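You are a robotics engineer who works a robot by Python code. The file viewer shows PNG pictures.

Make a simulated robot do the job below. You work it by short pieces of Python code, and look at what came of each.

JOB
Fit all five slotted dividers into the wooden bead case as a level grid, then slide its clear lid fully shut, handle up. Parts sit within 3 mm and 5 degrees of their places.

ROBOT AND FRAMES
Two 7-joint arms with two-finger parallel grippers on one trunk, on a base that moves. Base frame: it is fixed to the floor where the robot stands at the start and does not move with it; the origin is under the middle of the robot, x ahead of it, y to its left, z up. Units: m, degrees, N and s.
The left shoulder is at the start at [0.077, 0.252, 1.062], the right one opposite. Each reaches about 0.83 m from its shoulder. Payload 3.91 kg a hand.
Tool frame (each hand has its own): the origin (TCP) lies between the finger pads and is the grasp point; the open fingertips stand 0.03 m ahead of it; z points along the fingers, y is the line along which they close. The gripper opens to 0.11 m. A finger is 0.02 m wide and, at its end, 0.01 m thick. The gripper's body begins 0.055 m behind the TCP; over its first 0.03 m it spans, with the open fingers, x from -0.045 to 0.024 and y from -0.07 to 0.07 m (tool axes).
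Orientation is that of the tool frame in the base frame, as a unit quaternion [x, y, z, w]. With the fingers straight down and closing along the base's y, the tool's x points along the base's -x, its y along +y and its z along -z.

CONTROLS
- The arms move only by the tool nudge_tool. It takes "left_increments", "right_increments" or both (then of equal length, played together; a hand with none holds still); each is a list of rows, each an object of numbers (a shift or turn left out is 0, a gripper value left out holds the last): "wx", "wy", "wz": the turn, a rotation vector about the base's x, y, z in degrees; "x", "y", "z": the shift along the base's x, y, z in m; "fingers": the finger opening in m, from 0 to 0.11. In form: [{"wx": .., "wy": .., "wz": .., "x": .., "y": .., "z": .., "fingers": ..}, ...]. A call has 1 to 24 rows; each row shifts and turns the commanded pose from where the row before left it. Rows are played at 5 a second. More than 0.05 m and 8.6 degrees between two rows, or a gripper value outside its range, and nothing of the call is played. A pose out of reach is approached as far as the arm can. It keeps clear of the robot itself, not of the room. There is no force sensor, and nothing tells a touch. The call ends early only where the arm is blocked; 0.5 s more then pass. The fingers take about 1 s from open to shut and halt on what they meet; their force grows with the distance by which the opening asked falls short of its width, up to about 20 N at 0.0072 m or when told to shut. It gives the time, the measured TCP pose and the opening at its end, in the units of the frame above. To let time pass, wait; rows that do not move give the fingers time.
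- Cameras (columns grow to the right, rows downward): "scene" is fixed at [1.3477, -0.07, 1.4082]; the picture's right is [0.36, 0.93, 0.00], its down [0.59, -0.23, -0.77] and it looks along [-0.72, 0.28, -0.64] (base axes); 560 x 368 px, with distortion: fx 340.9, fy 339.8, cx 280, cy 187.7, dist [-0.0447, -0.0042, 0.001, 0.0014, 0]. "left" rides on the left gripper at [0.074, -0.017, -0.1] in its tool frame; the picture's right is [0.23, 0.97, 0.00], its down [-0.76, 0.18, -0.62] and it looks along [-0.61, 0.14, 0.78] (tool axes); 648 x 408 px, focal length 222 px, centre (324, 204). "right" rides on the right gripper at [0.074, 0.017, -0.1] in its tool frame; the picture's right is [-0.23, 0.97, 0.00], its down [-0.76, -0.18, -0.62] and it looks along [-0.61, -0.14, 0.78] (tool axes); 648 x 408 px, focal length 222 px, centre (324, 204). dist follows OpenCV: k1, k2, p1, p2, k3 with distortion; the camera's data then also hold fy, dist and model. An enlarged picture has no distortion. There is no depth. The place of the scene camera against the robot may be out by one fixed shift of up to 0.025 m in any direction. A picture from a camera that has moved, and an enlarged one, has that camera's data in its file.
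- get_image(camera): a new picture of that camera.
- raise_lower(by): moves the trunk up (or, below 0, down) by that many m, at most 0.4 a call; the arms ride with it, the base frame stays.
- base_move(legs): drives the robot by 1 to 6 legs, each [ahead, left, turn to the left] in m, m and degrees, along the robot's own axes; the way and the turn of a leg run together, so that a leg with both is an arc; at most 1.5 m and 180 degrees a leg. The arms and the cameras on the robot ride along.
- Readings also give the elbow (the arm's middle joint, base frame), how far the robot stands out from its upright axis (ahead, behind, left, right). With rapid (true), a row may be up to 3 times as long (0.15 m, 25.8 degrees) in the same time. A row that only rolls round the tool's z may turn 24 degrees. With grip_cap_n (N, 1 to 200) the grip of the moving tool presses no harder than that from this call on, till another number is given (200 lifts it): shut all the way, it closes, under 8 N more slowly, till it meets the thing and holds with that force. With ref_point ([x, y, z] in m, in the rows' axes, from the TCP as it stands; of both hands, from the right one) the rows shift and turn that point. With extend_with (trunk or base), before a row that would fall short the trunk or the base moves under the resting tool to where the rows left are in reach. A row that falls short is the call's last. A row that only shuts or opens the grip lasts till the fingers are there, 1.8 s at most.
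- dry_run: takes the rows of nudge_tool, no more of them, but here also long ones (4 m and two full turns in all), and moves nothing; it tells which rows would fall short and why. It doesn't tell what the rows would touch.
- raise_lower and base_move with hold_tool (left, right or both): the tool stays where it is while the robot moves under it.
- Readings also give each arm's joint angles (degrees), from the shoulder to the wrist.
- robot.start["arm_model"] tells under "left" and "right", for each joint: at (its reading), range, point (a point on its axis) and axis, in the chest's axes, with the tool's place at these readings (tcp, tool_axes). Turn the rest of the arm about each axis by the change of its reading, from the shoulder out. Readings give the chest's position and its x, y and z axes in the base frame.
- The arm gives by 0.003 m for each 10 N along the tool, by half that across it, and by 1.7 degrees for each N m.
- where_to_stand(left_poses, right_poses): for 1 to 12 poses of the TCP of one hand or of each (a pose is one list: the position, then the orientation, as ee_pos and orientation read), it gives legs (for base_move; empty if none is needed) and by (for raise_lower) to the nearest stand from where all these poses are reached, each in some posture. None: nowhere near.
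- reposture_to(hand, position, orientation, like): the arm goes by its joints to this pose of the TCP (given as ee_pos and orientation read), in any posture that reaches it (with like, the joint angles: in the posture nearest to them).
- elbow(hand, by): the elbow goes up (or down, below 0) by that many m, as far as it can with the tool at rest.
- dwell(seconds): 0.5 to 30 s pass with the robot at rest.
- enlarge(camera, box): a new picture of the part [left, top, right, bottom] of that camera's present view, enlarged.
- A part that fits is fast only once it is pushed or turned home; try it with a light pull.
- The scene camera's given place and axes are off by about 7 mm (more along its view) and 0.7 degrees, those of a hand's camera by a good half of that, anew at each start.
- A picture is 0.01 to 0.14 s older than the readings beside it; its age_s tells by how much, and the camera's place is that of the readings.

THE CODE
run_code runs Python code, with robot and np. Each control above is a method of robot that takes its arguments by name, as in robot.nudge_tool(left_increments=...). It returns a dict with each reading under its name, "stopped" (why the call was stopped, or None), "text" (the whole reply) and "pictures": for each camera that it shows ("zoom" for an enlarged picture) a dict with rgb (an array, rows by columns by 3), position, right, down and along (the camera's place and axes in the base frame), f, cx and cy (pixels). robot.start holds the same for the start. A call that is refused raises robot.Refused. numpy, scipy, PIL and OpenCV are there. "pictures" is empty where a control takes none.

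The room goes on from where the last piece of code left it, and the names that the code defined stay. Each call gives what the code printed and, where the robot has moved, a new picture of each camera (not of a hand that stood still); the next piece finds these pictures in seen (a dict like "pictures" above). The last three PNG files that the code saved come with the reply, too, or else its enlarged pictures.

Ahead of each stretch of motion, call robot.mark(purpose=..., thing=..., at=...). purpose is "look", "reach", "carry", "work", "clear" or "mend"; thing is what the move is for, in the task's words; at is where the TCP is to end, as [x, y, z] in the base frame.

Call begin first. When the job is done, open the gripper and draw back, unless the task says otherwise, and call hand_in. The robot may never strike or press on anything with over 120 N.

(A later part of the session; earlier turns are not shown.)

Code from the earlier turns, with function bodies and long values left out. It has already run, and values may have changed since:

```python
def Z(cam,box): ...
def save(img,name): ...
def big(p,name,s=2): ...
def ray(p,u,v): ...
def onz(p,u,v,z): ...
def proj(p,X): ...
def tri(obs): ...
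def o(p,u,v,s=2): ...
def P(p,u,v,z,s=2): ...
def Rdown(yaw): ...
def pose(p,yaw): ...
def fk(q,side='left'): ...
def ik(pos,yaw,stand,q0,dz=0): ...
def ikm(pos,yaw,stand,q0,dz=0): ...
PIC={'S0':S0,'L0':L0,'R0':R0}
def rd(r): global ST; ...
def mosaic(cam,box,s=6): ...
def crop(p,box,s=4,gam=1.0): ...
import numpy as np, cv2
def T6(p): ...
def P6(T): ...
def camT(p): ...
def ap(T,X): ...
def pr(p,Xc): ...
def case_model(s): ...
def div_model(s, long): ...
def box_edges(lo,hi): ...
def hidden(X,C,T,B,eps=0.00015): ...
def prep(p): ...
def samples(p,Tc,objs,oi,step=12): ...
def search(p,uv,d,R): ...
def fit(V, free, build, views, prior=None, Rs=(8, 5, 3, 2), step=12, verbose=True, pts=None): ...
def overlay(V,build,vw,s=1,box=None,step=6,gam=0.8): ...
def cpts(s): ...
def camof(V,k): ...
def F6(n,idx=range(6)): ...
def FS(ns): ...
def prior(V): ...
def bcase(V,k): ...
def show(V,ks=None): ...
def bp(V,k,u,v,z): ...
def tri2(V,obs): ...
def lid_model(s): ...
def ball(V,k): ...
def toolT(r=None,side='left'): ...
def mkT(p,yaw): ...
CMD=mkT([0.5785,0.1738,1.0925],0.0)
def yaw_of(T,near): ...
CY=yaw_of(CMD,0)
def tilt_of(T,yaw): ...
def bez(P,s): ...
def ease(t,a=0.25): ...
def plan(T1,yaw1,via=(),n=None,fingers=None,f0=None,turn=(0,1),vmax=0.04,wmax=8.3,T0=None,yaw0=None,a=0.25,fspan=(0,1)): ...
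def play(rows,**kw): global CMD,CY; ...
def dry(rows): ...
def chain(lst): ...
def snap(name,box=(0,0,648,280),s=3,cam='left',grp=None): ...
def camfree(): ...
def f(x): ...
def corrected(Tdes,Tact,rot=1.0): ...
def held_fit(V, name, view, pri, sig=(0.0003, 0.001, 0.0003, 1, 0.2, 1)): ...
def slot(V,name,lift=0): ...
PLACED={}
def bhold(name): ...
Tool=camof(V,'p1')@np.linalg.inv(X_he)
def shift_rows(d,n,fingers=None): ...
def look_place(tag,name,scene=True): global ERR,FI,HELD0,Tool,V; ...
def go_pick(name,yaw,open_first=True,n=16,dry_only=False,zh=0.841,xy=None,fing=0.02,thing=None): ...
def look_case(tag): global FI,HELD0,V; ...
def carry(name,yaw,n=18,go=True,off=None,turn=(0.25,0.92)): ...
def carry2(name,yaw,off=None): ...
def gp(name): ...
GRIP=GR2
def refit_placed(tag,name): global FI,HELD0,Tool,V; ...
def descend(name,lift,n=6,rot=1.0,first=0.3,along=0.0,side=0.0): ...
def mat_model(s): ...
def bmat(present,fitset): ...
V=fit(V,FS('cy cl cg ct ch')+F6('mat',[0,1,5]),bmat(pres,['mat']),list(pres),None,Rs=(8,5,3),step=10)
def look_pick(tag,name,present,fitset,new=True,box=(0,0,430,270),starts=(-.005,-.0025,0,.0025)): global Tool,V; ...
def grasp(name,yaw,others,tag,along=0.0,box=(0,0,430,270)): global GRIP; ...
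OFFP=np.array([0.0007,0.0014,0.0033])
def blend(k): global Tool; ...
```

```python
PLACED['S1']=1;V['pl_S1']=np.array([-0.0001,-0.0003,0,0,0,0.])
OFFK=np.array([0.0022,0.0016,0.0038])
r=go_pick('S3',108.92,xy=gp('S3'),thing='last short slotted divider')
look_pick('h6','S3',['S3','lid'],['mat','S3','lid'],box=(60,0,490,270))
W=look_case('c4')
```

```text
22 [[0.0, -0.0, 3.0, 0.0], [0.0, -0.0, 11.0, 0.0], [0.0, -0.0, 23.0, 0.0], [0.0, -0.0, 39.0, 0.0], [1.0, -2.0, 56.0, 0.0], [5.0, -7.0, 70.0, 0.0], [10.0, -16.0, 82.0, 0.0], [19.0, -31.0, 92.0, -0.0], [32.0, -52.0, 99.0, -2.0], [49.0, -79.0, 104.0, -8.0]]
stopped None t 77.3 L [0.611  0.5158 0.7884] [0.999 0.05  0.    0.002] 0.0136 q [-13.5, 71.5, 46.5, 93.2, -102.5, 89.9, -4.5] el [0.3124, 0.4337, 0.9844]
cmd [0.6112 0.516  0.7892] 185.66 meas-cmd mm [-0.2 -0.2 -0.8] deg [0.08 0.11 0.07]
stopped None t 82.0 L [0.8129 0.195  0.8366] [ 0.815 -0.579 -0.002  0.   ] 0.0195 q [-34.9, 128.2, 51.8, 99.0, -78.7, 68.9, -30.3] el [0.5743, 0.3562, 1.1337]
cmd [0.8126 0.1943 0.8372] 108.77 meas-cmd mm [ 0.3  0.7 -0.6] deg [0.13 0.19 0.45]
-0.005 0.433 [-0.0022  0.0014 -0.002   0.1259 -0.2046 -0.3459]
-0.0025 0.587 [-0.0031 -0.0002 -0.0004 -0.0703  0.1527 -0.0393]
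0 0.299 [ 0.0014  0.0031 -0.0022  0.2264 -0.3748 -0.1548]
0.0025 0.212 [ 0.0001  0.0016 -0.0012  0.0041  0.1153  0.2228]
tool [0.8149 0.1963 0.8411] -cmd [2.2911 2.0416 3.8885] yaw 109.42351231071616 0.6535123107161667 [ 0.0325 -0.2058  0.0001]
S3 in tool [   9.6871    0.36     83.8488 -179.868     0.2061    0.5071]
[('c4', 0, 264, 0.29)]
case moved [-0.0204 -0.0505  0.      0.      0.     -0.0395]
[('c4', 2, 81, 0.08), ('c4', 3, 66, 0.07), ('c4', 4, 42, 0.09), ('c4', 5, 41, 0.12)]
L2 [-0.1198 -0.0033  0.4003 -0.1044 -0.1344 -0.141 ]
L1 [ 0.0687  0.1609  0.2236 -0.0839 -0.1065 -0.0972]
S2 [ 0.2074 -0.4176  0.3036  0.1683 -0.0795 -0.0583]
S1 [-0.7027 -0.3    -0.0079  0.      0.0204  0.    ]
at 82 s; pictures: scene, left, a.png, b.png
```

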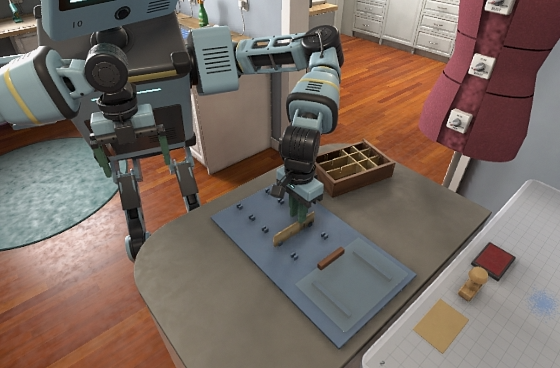

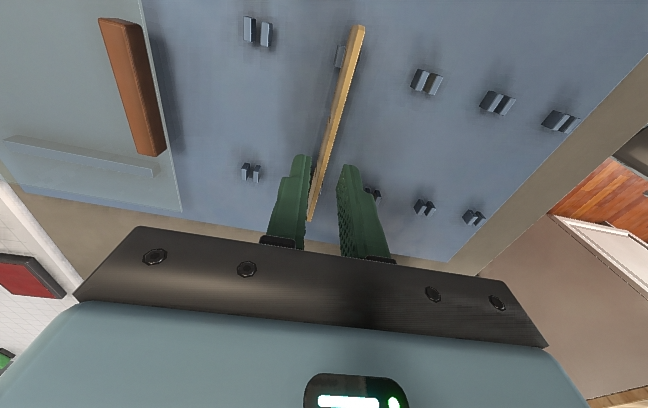

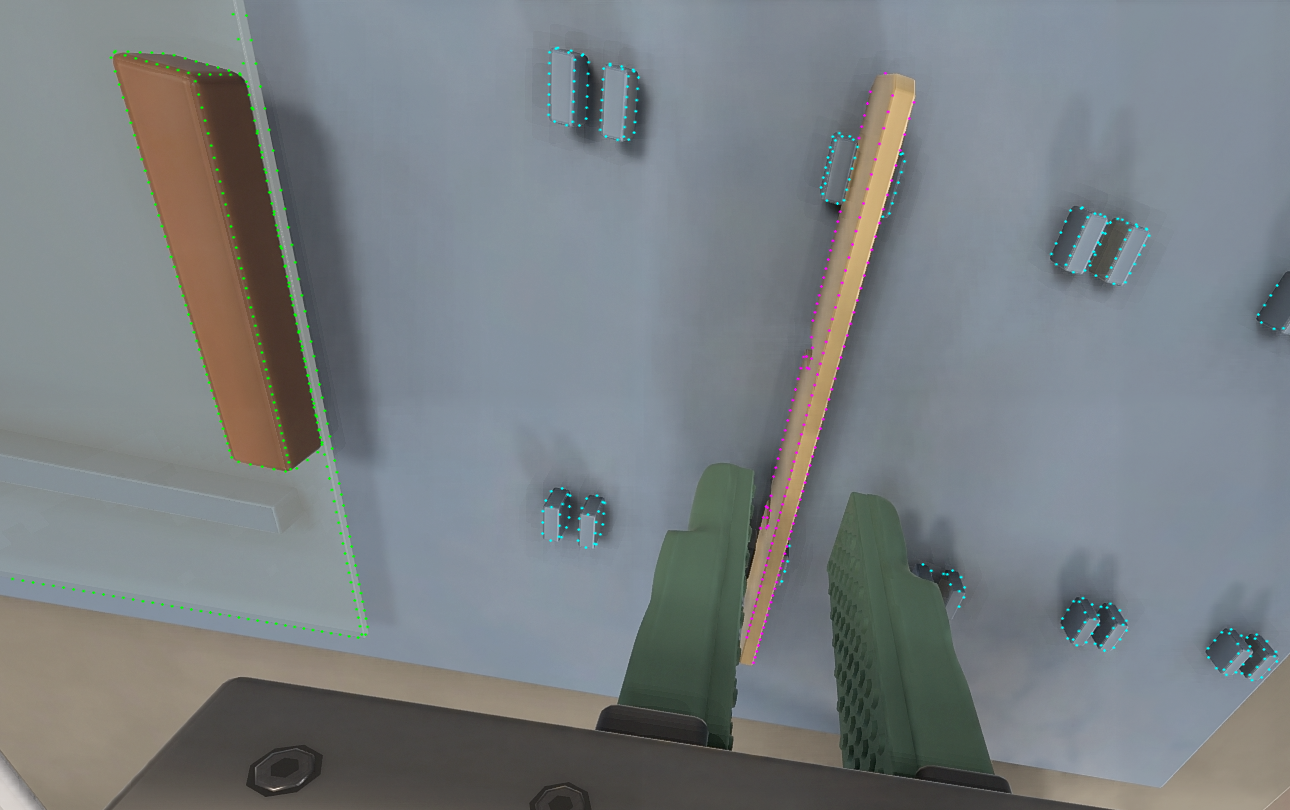

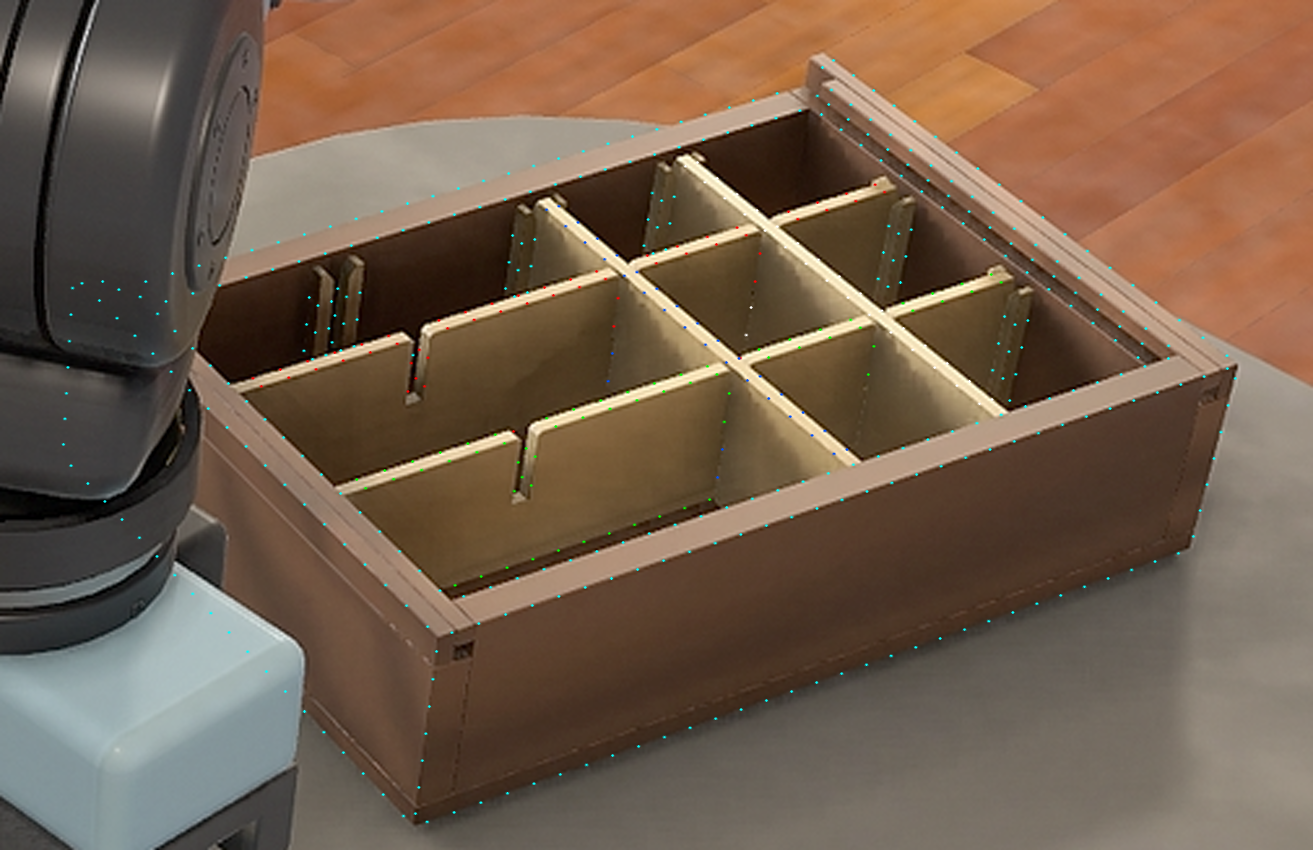

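```python
Tool[:3,:3]=Rdown(CY+0.45).as_matrix()
grasp('S3',108.92,['lid'],'g6',along=-0.009,box=(60,0,490,270))
```

```text
stopped None t 83.9 L [0.814  0.1931 0.7892] [ 0.813 -0.582 -0.002 -0.001] 0.0037 q [-39.9, 130.1, 49.7, 97.3, -81.0, 63.0, -30.0] el [0.5863, 0.3506, 1.1161]
cmd [0.8125 0.1938 0.7893] 108.47 meas-cmd mm [ 1.5 -0.7 -0.1] deg [0.23 0.12 0.33]
-0.005 0.222 [-0.0033  0.002  -0.0005  0.2064 -0.0623 -0.1118]
-0.0025 0.588 [-0.0019 -0.0014 -0.0004  0.0538  0.1181 -0.0443]
0 0.588 [-0.0019 -0.0014 -0.0004  0.0538  0.1181 -0.0444]
0.0025 0.144 [ 0.0031 -0.     -0.0006  0.2516 -0.1019  0.0626]
tool [0.8155 0.1949 0.7932] -cmd [3.0026 1.0591 3.8964] yaw 108.89797708081278 0.42797708081279495 [ 0.0478 -0.2206  0.0001]
S3 in tool [   7.9786    0.3821   35.9771 -179.8852    0.2206   -0.0185]
[('g6', 0, 96, 0.65)]
grip change [-0.0767  0.3173 -0.0209 -0.4795 -0.0029 -0.1407]
GRIP [  7.9019   0.0648  35.9977 179.6358   0.2233   0.1222]
at 84 s; pictures: scene, left, a.png
```

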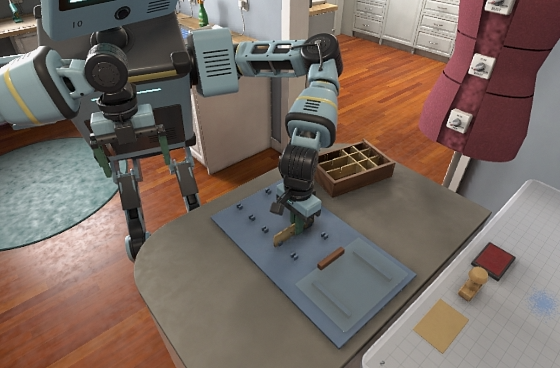

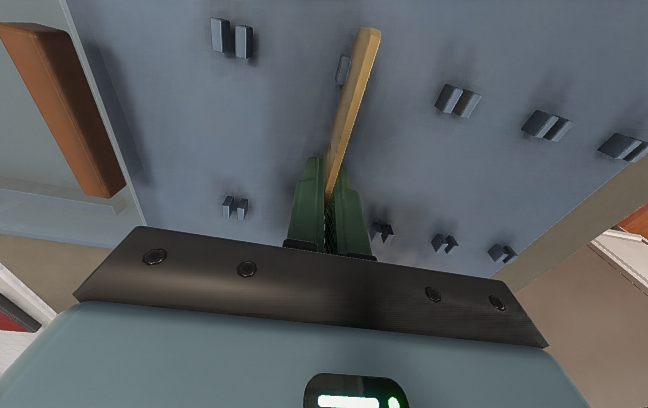

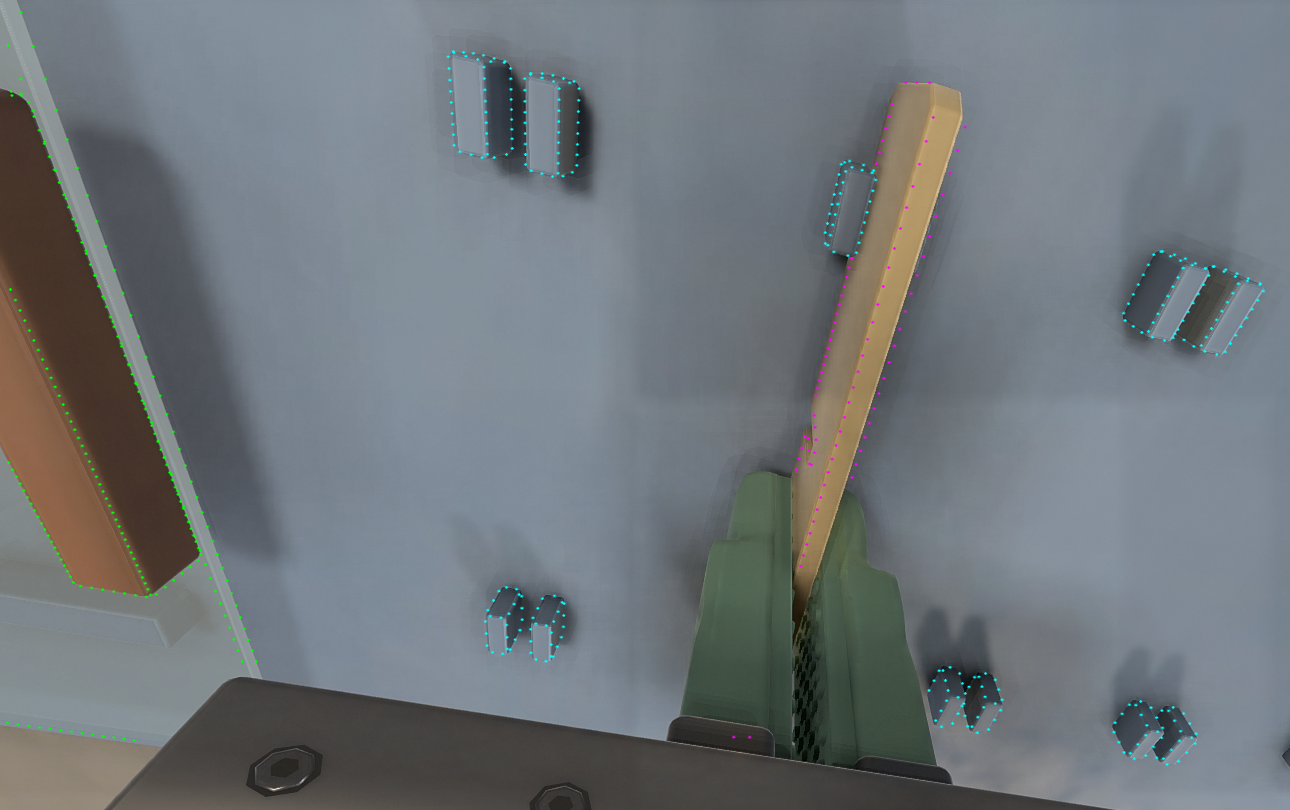

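```python
OFFP=np.array([0.0004,0.0010,0.0033]);OFFY=0.25
r=carry2('S3',185.85)
look_place('p14','S3',scene=False)
GRIP=held_fit(V,'S3','p14',GRIP,sig=(0.0002,0.001,0.0002,1,0.1,1))
refit_placed('p14','S3')
```

```text
stopped None t 85.3 L [0.8111 0.1944 0.849 ] [ 0.813 -0.582 -0.002 -0.001] 0.0037 q [-34.3, 127.9, 52.6, 99.2, -78.2, 70.3, -30.9] el [0.5699, 0.3575, 1.1379]
cmd [0.8125 0.1938 0.8493] 108.47 meas-cmd mm [-1.4  0.6 -0.3] deg [0.23 0.12 0.33]
16
stopped None t 89.0 L [0.6226 0.4103 0.8511] [ 0.998  0.055 -0.004 -0.002] 0.0037 q [-12.5, 73.0, 51.0, 113.9, -99.3, 99.8, 16.7] el [0.3194, 0.4339, 0.9934]
cmd [0.6236 0.4103 0.8509] 185.68 meas-cmd mm [-1.   0.   0.2] deg [-0.13  0.21  0.63]
[('p14', 0, 569, 0.66), ('p14', 2, 177, 0.25), ('p14', 3, 134, 0.26), ('p14', 4, 131, 0.3), ('p14', 5, 134, 0.38)]
n [ 0.0008 -0.0014  0.     -0.0437 -0.2951  0.3161] sd [0.0001 0.0001 0.     0.028  0.0222 0.0148]
tool-cmd [0.7935 0.9504 3.0989] yaw 0.06550955733689534
held vs slot [ 0.2495 -0.1064 61.2696  0.0116  0.2186 -0.1845]
[('p14', 0, 97, 0.29)]
grip change [ 0.1092  0.3674 -0.0571  0.6508  0.0197  0.0177]
[('p14', 0, 642, 0.46), ('p14', 2, 209, 0.11), ('p14', 3, 163, 0.15), ('p14', 4, 158, 0.26), ('p14', 5, 151, 0.27)]
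L2 [-0.0873  0.2421  0.     -0.1537  0.      0.0064]
L1 [ 0.2862  0.3567  0.     -0.0799  0.      0.012 ]
S2 [ 0.0217 -0.183   0.     -0.0279  0.      0.0867]
S1 [-0.4647 -0.129   0.      0.0522  0.      0.0611]
held vs slot [ 0.2037  0.5772 61.4908  0.4944  0.0996 -0.0246]
at 89 s; pictures: scene, left, a.png
```

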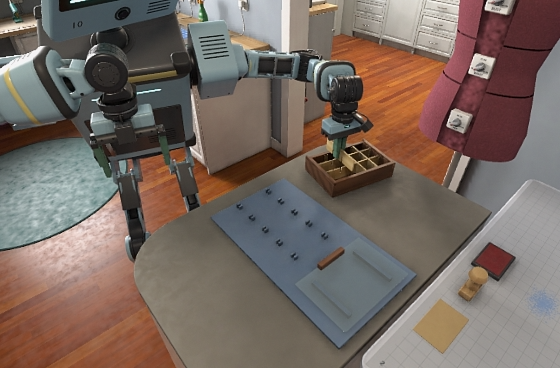

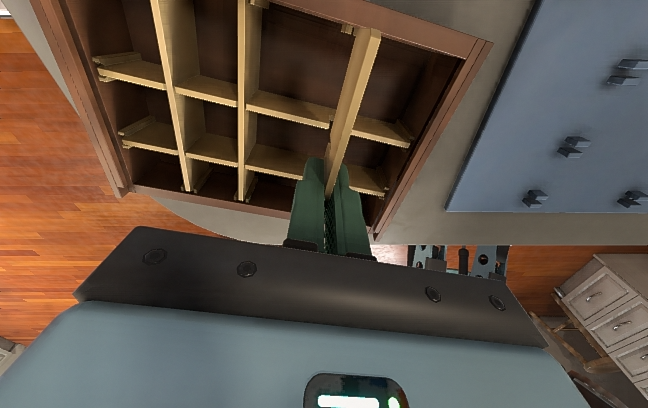

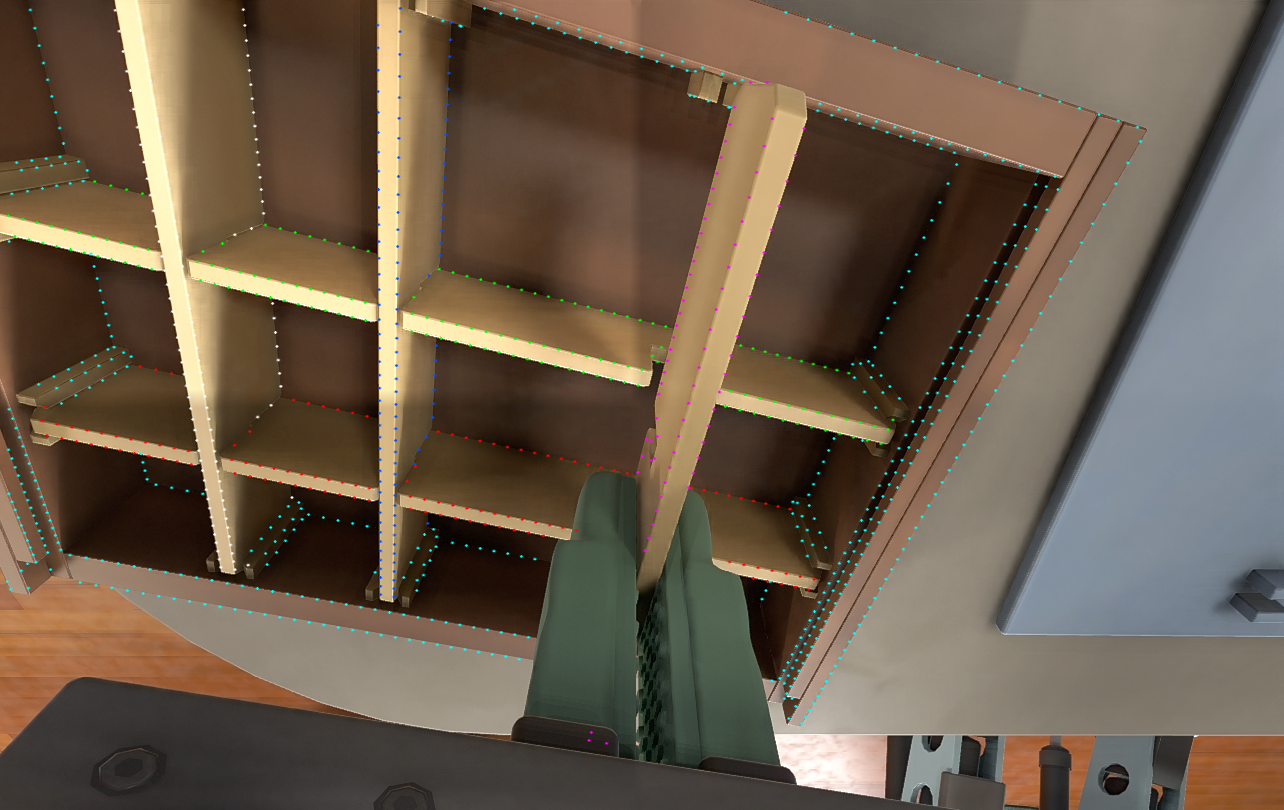

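```python
blend(0.7)
r=play(descend('S3',0.025,6,rot=0.4,along=-0.0002))
look_place('p15','S3',scene=False);refit_placed('p15','S3')
```

```text
stopped None t 90.5 L [0.6228 0.4105 0.8156] [ 0.999  0.053 -0.002 -0.003] 0.0037 q [-13.6, 72.3, 46.2, 113.3, -101.9, 94.2, 16.2] el [0.3163, 0.4363, 0.9881]
cmd [0.6232 0.4101 0.8144] 185.69 meas-cmd mm [-0.4  0.4  1.2] deg [0.18 0.05 0.38]
[('p15', 0, 467, 0.46), ('p15', 2, 186, 0.11), ('p15', 3, 132, 0.13), ('p15', 4, 152, 0.18), ('p15', 5, 136, 0.35)]
n [ 0.0003 -0.0001 -0.0008 -0.0247  0.1335 -0.0368] sd [0.0001 0.0001 0.     0.0213 0.0195 0.0115]
tool-cmd [0.4476 1.1719 6.0432] yaw 0.47247255984839853
held vs slot [-0.2098  0.3235 27.7103  0.5441 -0.0457  0.2499]
[('p15', 0, 500, 0.38), ('p15', 2, 215, 0.1), ('p15', 3, 154, 0.12), ('p15', 4, 161, 0.17), ('p15', 5, 143, 0.34)]
L2 [ 0.1212  0.3232  0.     -0.2731  0.      0.0483]
L1 [ 0.1691  0.4394  0.     -0.2053  0.      0.0545]
S2 [-0.1402 -0.0512  0.     -0.0153  0.      0.1414]
S1 [-0.6643  0.0443  0.      0.0799  0.      0.1494]
held vs slot [-0.263   0.4079 27.8114  0.5487 -0.1298  0.2894]
at 91 s; pictures: scene, left, a.png
```

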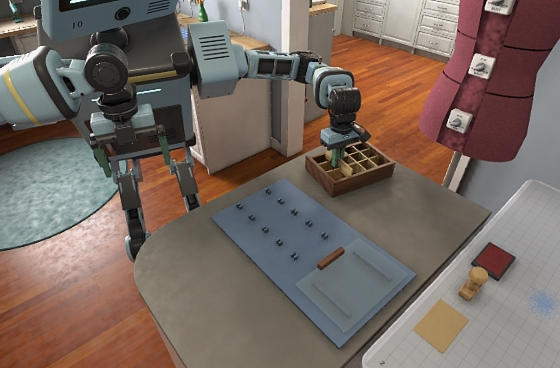

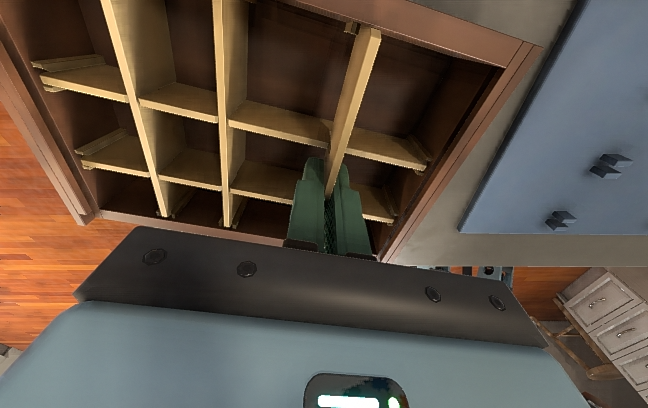

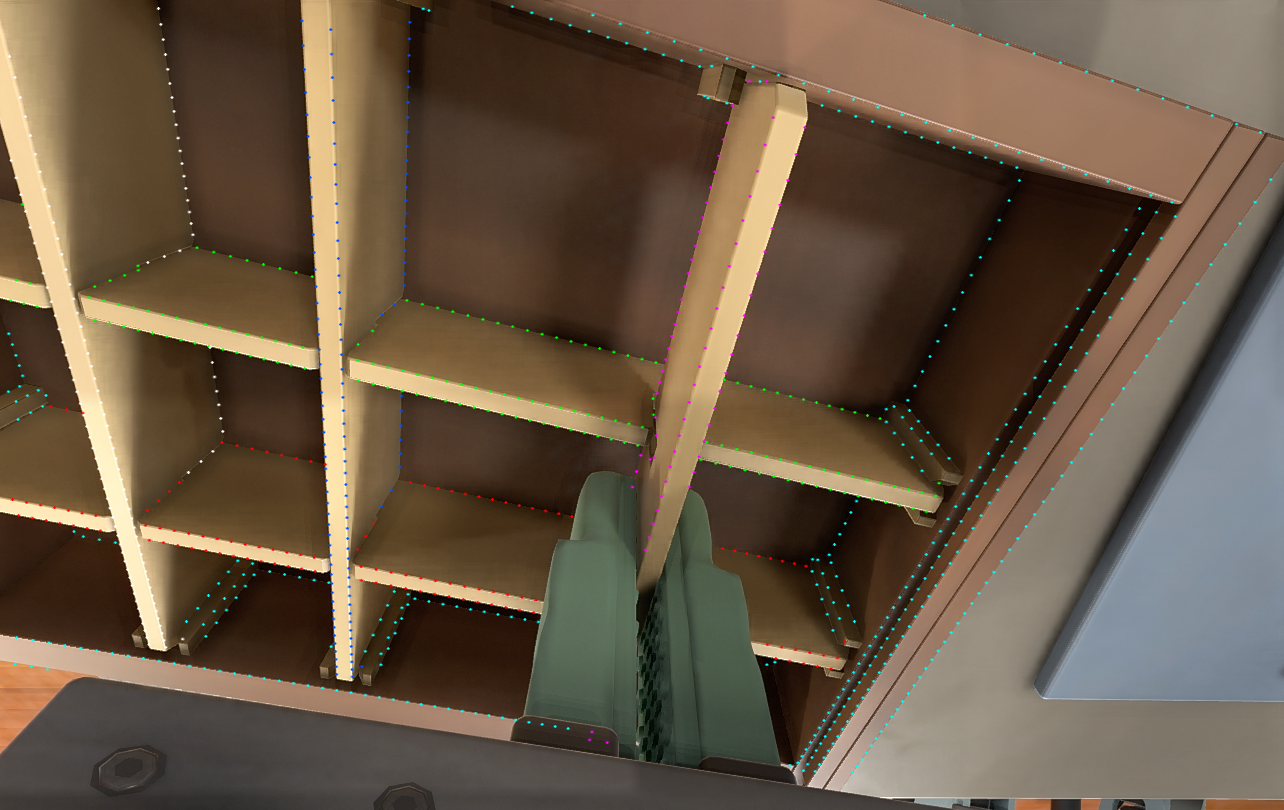

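```python
Tool[2,3]=CMD[2,3]+0.004
r=play(descend('S3',-0.0005,7,rot=0.7,along=-0.0003,side=0.0001))
look_place('p16','S3',scene=False);refit_placed('p16','S3')
```

```text
stopped None t 92.2 L [0.6221 0.4108 0.789 ] [ 0.999  0.051 -0.002  0.   ] 0.0037 q [-14.1, 72.3, 42.1, 112.0, -103.1, 89.6, 15.5] el [0.319, 0.4354, 0.9891]
cmd [0.6232 0.4101 0.7882] 185.49 meas-cmd mm [-1.1  0.7  0.8] deg [ 0.23 -0.02  0.36]
[('p16', 0, 304, 0.55), ('p16', 2, 198, 0.16), ('p16', 3, 125, 0.12), ('p16', 4, 134, 0.23), ('p16', 5, 68, 0.16)]
n [-0.0004 -0.0014 -0.0002  0.0348  0.3295 -0.2681] sd [0.0001 0.     0.     0.0218 0.0194 0.0108]
tool-cmd [0.3323 1.3686 4.94  ] yaw 0.7584353985471353
held vs slot [-0.2295  0.398   0.4541  0.1908 -0.0971  0.3326]
[('p16', 0, 324, 0.57), ('p16', 2, 230, 0.16), ('p16', 3, 143, 0.11), ('p16', 4, 143, 0.19), ('p16', 5, 76, 0.12)]
L2 [-0.0626  0.2547  0.     -0.2014  0.     -0.028 ]
L1 [ 0.4495  0.2355  0.     -0.1452  0.     -0.0925]
S2 [-0.0758 -0.221   0.     -0.013   0.      0.1141]
S1 [-0.3794 -0.2841  0.      0.2212  0.      0.1354]
held vs slot [-0.2359  0.2826  0.3069  0.0881 -0.0993  0.3143]
at 92 s; pictures: scene, left, a.png
```

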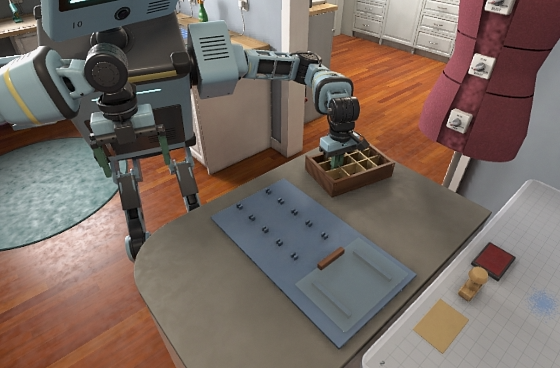

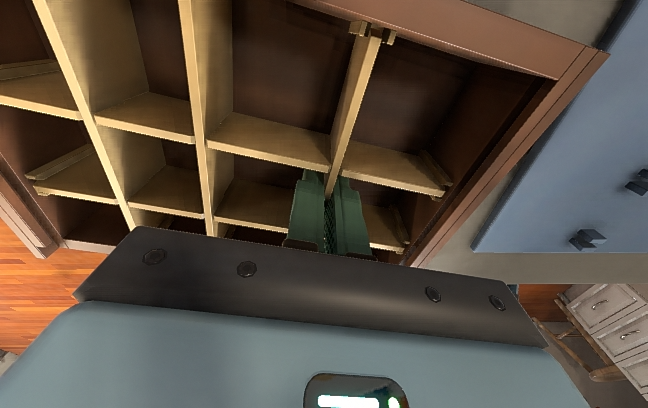

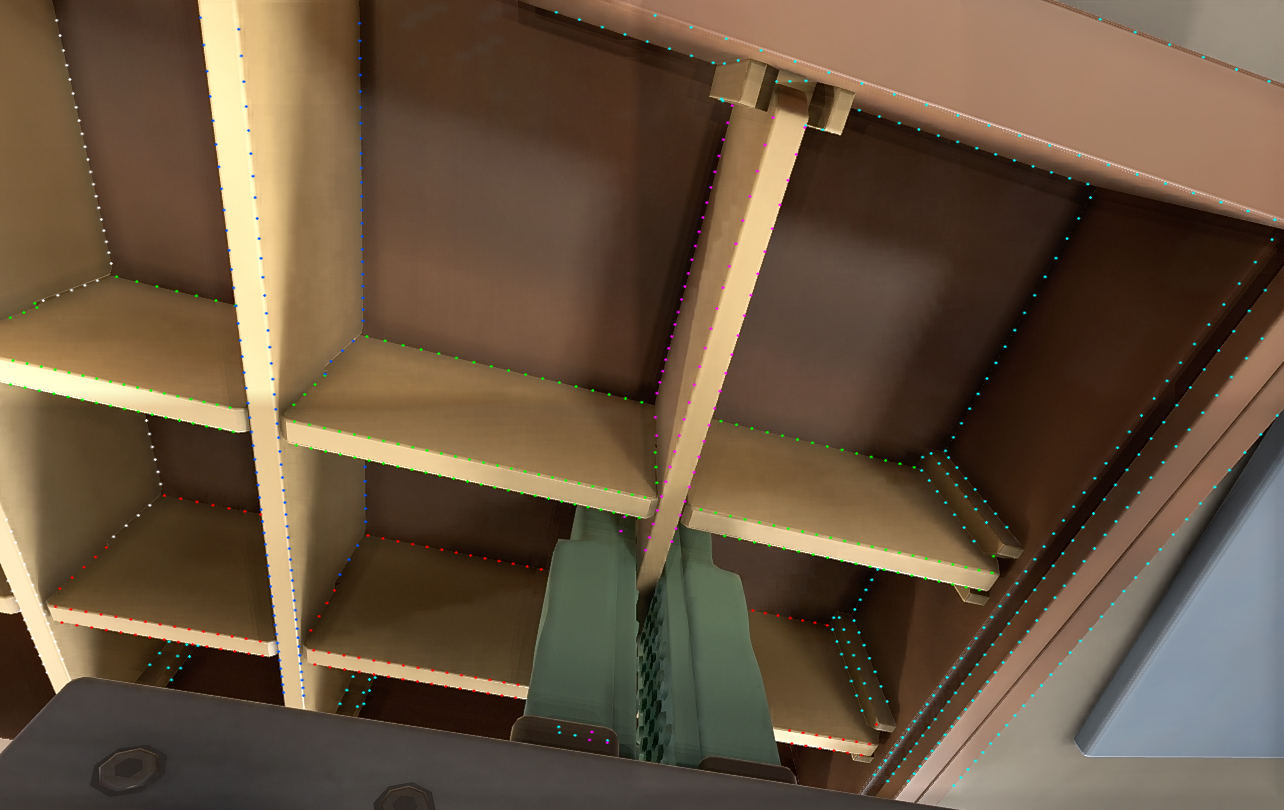

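```python
PLACED['S3']=1;V['pl_S3']=np.array([-0.0002,0.0002,0,0,0,0.])
hc=ap(T6(V['lid']),np.array([[0.007,0,0]]))[0];print(hc)
ent=ap(T6(V['case']),np.array([[-0.215,0,0],[-0.071,0,0]]));print(ent)
dry(chain([(CMD[:3,3]+[0,0,0.1],185.5),([hc[0],hc[1],0.88],109),([hc[0],hc[1],0.80],109),([hc[0],hc[1],0.88],109),([0.7,0.33,0.89],103),([0.5,0.41,0.89],97),([ent[0,0]-0.02,ent[0,1],0.86],96),([ent[0,0]-0.02,ent[0,1],0.828],96),([ent[0,0],ent[0,1],0.828],96),([0.48,0.44,0.828],96),([ent[1,0],ent[1,1],0.828],96)]))
```

```text
[0.939  0.229  0.7691]
[[0.4133 0.4343 0.7506]
 [0.5566 0.4488 0.7506]]
every row is in reach
at 92 s; pictures: scene
```

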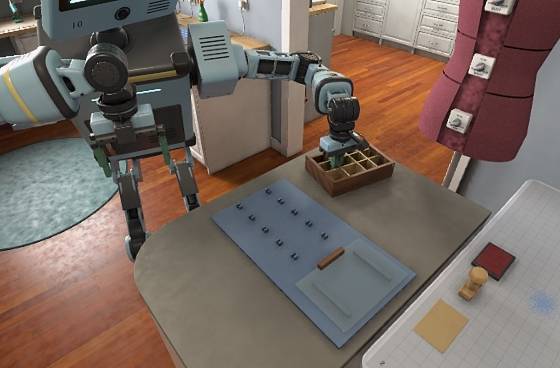

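```python
OFFK=np.array([0.0028,0.0018,0.0038])
r=go_pick('lid',108.8,xy=hc[:2],zh=0.834,fing=0.034,thing='handle of the clear lid')
look_pick('h7','lid',['lid'],['mat','lid'],box=(0,0,640,270))
W=look_case('c5')
```

```text
21 [[0.0, -0.0, 3.0, 0.0], [0.0, -0.0, 12.0, 0.0], [0.0, -0.0, 25.0, 0.0], [1.0, -0.0, 42.0, 0.0], [3.0, -2.0, 59.0, 0.0], [9.0, -5.0, 74.0, 0.0], [20.0, -12.0, 85.0, 0.0], [37.0, -22.0, 94.0, -0.0], [61.0, -36.0, 100.0, -5.0], [91.0, -53.0, 104.0, -12.0]]
stopped None t 92.7 L [0.6213 0.4112 0.7865] [ 0.999  0.051 -0.002  0.   ] 0.0136 q [-14.2, 72.3, 41.8, 111.8, -103.2, 89.3, 15.4] el [0.319, 0.4354, 0.9891]
cmd [0.6232 0.4101 0.7882] 185.49 meas-cmd mm [-1.9  1.1 -1.7] deg [ 0.23 -0.02  0.36]
stopped None t 97.4 L [0.9357 0.2274 0.8295] [ 0.814 -0.581 -0.002  0.001] 0.0344 q [-46.6, 144.9, 55.5, 57.6, -66.3, 72.4, -55.2] el [0.6426, 0.2826, 1.1003]
cmd [0.9362 0.2272 0.8302] 108.65 meas-cmd mm [-0.5  0.2 -0.7] deg [0.04 0.25 0.31]
-0.005 0.612 [-0.004  -0.0007  0.0002 -0.047   0.0328 -0.1381]
-0.0025 0.612 [-0.004  -0.0007  0.0002 -0.0469  0.0328 -0.1381]
0 0.25 [-0.0004  0.002  -0.0015  0.2035 -0.2453 -0.1563]
0.0025 0.183 [ 0.0008 -0.      0.001  -0.0995 -0.0136 -0.1156]
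tool [0.938  0.2294 0.8334] -cmd [1.8493 2.2206 3.235 ] yaw 109.01686449338042 0.36686449338047566 [-0.1651 -0.134  -0.0002]
lid in tool [  0.8492   6.0529  64.302  179.8662   0.1653 -89.9296]
[('c5', 0, 213, 0.3)]
case moved [-0.9675 -0.4466  0.      0.      0.     -0.1934]
[('c5', 2, 42, 0.38), ('c5', 4, 30, 1.22), ('c5', 5, 45, 0.17), ('c5', 6, 34, 0.7)]
L2 [-0.8014  0.2547 -0.5865 -0.2014 -0.4644 -0.028 ]
L1 [-1266.2684     0.2355     1.8224    -0.1452     0.0101    -0.0925]
S2 [ 1.639  -0.221   0.2199 -0.013  -0.7516  0.1141]
S1 [-4.1302 -0.2841  0.0504  0.2212  0.0926  0.1354]
S3 [ 0.7766  0.2     0.6238  0.     -1.8905  0.    ]
at 97 s; pictures: scene, left, a.png, b.png
```

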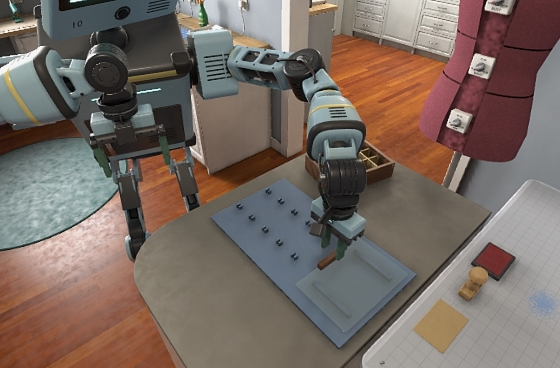

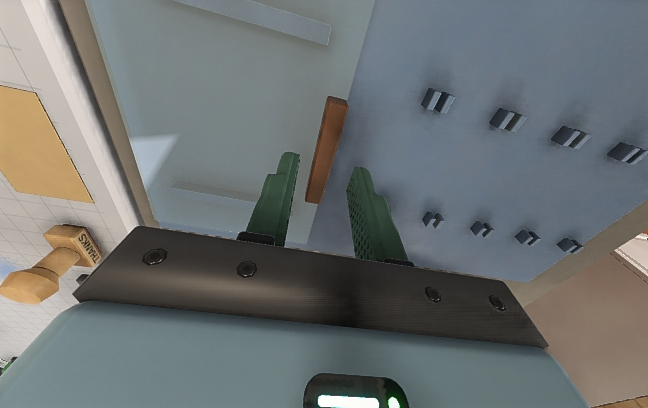

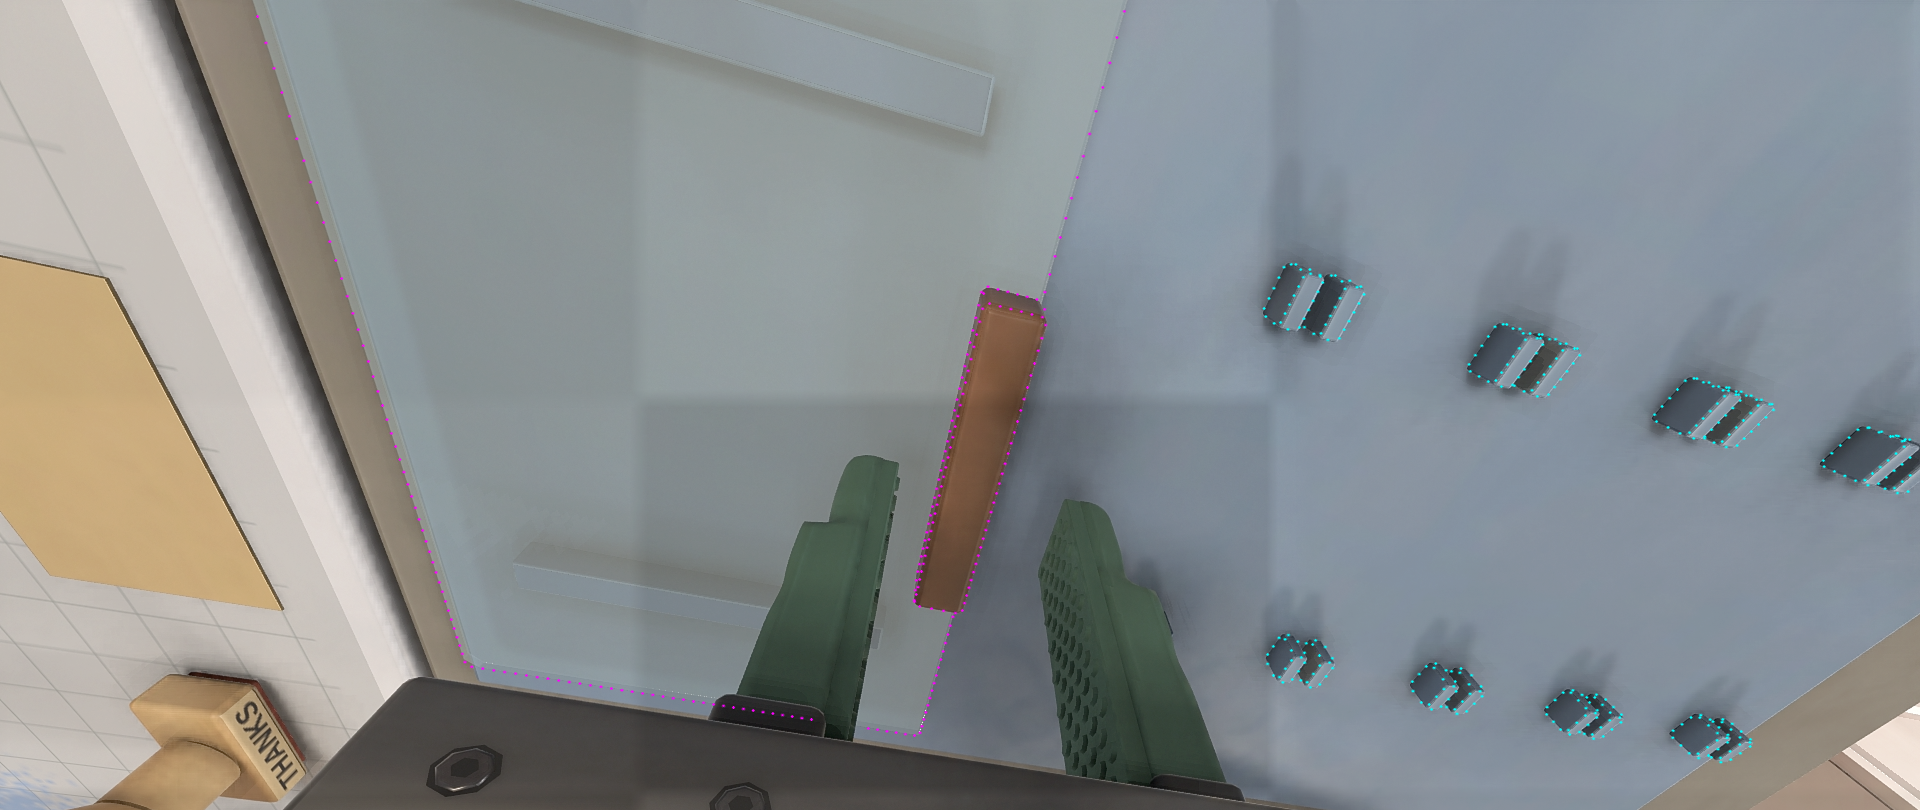

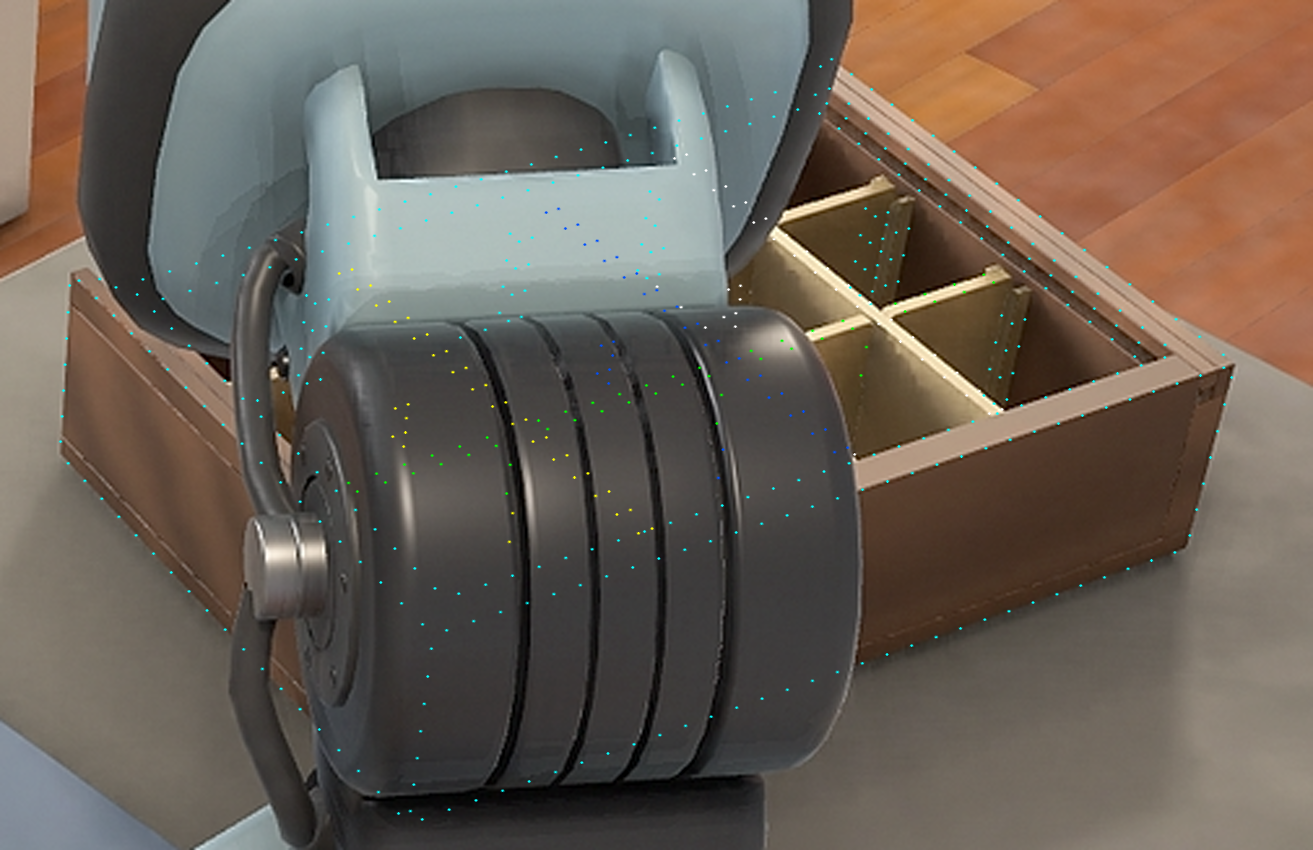

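```python
V['case']=W['case']
snap('h7z',box=(60,0,180,240),s=6,grp='h7')
snap('h7s',box=(292,228,420,340),s=6,cam='scene')
def enh(im,lo=2,hi=98):
    im=im.astype(float);a,b=np.percentile(im,[lo,hi]);return ((im-a)/(b-a)*255).clip(0,255).astype(np.uint8)
p=PIC['h7z'];save(np.hstack([enh(crop(p,[100,0,400,300],2)),enh(crop(p,[440,1140,720,1440],2))]),'a.png')
p=PIC['h7s'];print(p['rgb'].shape);save(np.hstack([enh(crop(p,[250,520,410,660],4)),enh(crop(p,[620,190,768,330],4))]),'b.png')
p=PIC['g2'];q=PIC['m1r'];save(np.hstack([enh(crop(p,[150,0,330,180],4)),enh(crop(q,[860,560,1040,740],4))]),'c.png')
```

```text
(665, 760, 3)
at 97 s; pictures: a.png, b.png, c.png
```

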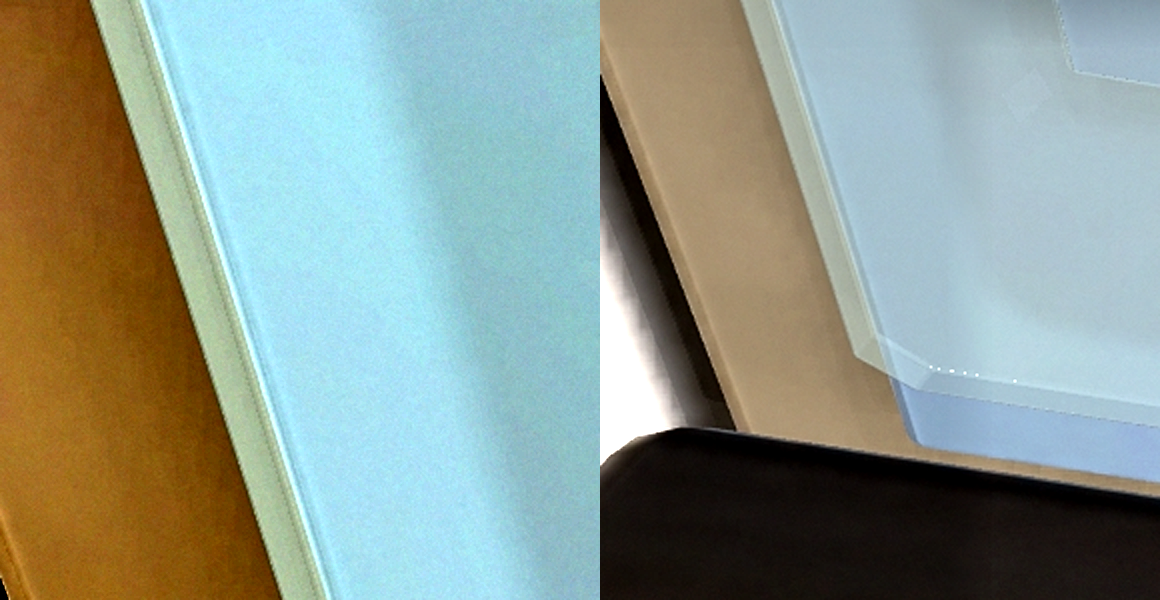

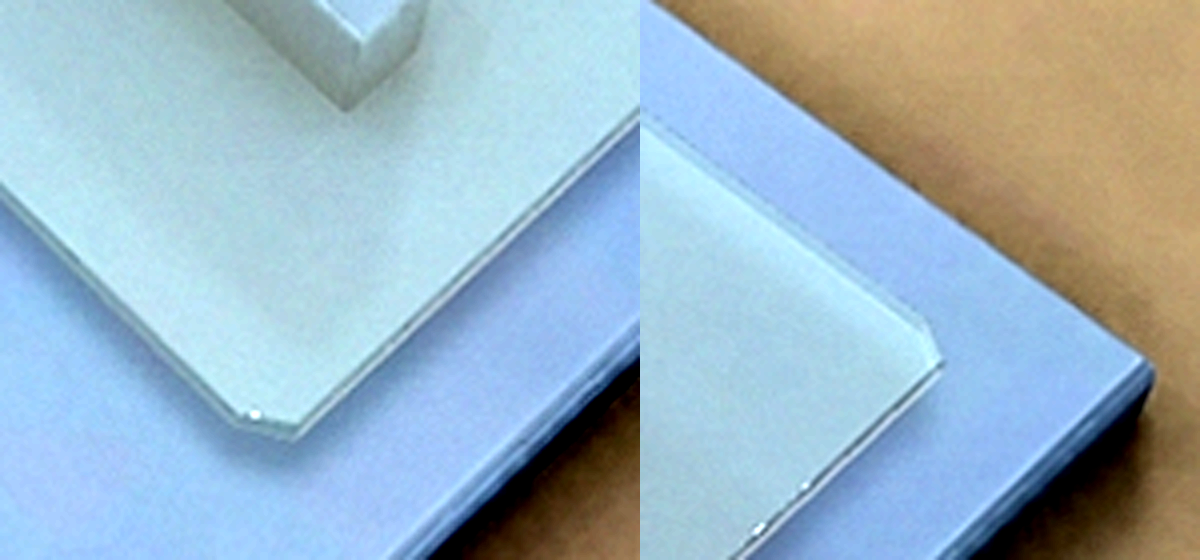

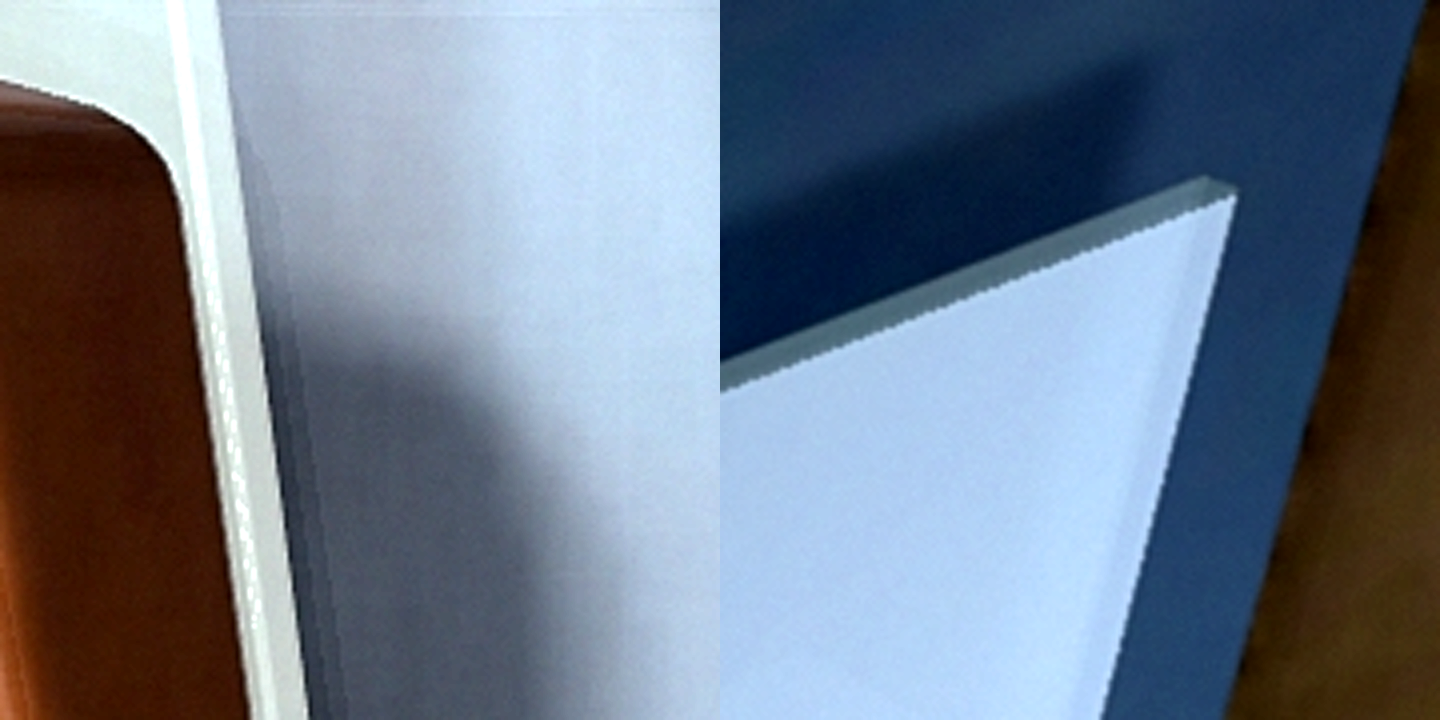

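```python
def lid_model(s):
    w=s['lw']/2;t=s['lt'];L=s['ll'];n=0.004;E=[]
    for z in(0,t):
        E+=[([0,-w,z],[0,w,z]),([0,-w,z],[L-n,-w,z]),([0,w,z],[L-n,w,z])]
    E+=[([L,-w+.003,t/2+.0006],[L,w-.003,t/2+.0006])]
    l2=[s['hx'],-s['hl']/2,t+s['hz']];h2=[s['hx']+s['hw'],s['hl']/2,t+s['hh']]
    return np.array(E+box_edges(l2,h2),float),np.array([(l2,h2)],float)
V.update(hz=0.0003,lt=0.003,ll=0.1498,lw=0.218,hh=0.0145)
b=bmat(['lid'],['lid'])
W=fit(V,FS('lw ll lt hl hw hh hx hz')+F6('lid',[0,1,2,5]),b,['h1','g1','h2','g2','L1div','R1div','m1r'],None,Rs=(5,3,2),step=10)
print({k:round(W[k]*1e3,2) for k in 'lw ll lt hl hw hh hx hz'.split()},W['lid'],V['lid'])
W2=fit(W,FS('lw ll lt hl hw hh hx hz')+F6('lid',[0,1,2,5]),b,['h6','g6','h7','h7z','h4'],None,Rs=(5,3,2),step=10)
print({k:round(W2[k]*1e3,2) for k in 'lw ll lt hl hw hh hx hz'.split()},W2['lid'])
save(overlay(W2,b,'h7',1.5,box=[200,0,1200,810],step=14),'a.png');save(overlay(W,b,'R1div',2,box=[420,660,1165,1075],step=14),'b.png')
```

```text
[('h1', 1, 300, 0.29), ('g1', 1, 257, 0.39), ('h2', 1, 272, 0.26), ('g2', 1, 271, 0.25), ('L1div', 1, 195, 0.24), ('R1div', 1, 251, 0.13), ('m1r', 1, 236, 0.14)]
{'lw': np.float64(216.26), 'll': np.float64(149.65), 'lt': np.float64(4.01), 'hl': np.float64(79.34), 'hw': np.float64(13.19), 'hh': np.float64(13.99), 'hx': np.float64(0.18), 'hz': np.float64(-0.21)} [ 0.9324  0.2266  0.7691  0.      0.     18.9529] [ 0.9324  0.2267  0.7691  0.      0.     18.9464]
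[('h6', 1, 281, 0.3), ('g6', 1, 218, 0.26), ('h7', 1, 258, 0.16), ('h7z', 1, 52, 0.16), ('h4', 1, 149, 0.27)]
{'lw': np.float64(219.03), 'll': np.float64(149.26), 'lt': np.float64(3.96), 'hl': np.float64(79.42), 'hw': np.float64(13.69), 'hh': np.float64(13.63), 'hx': np.float64(-0.02), 'hz': np.float64(0.06)} [ 0.9324  0.2268  0.7691  0.      0.     18.9128]
at 97 s; pictures: a.png, b.png
```

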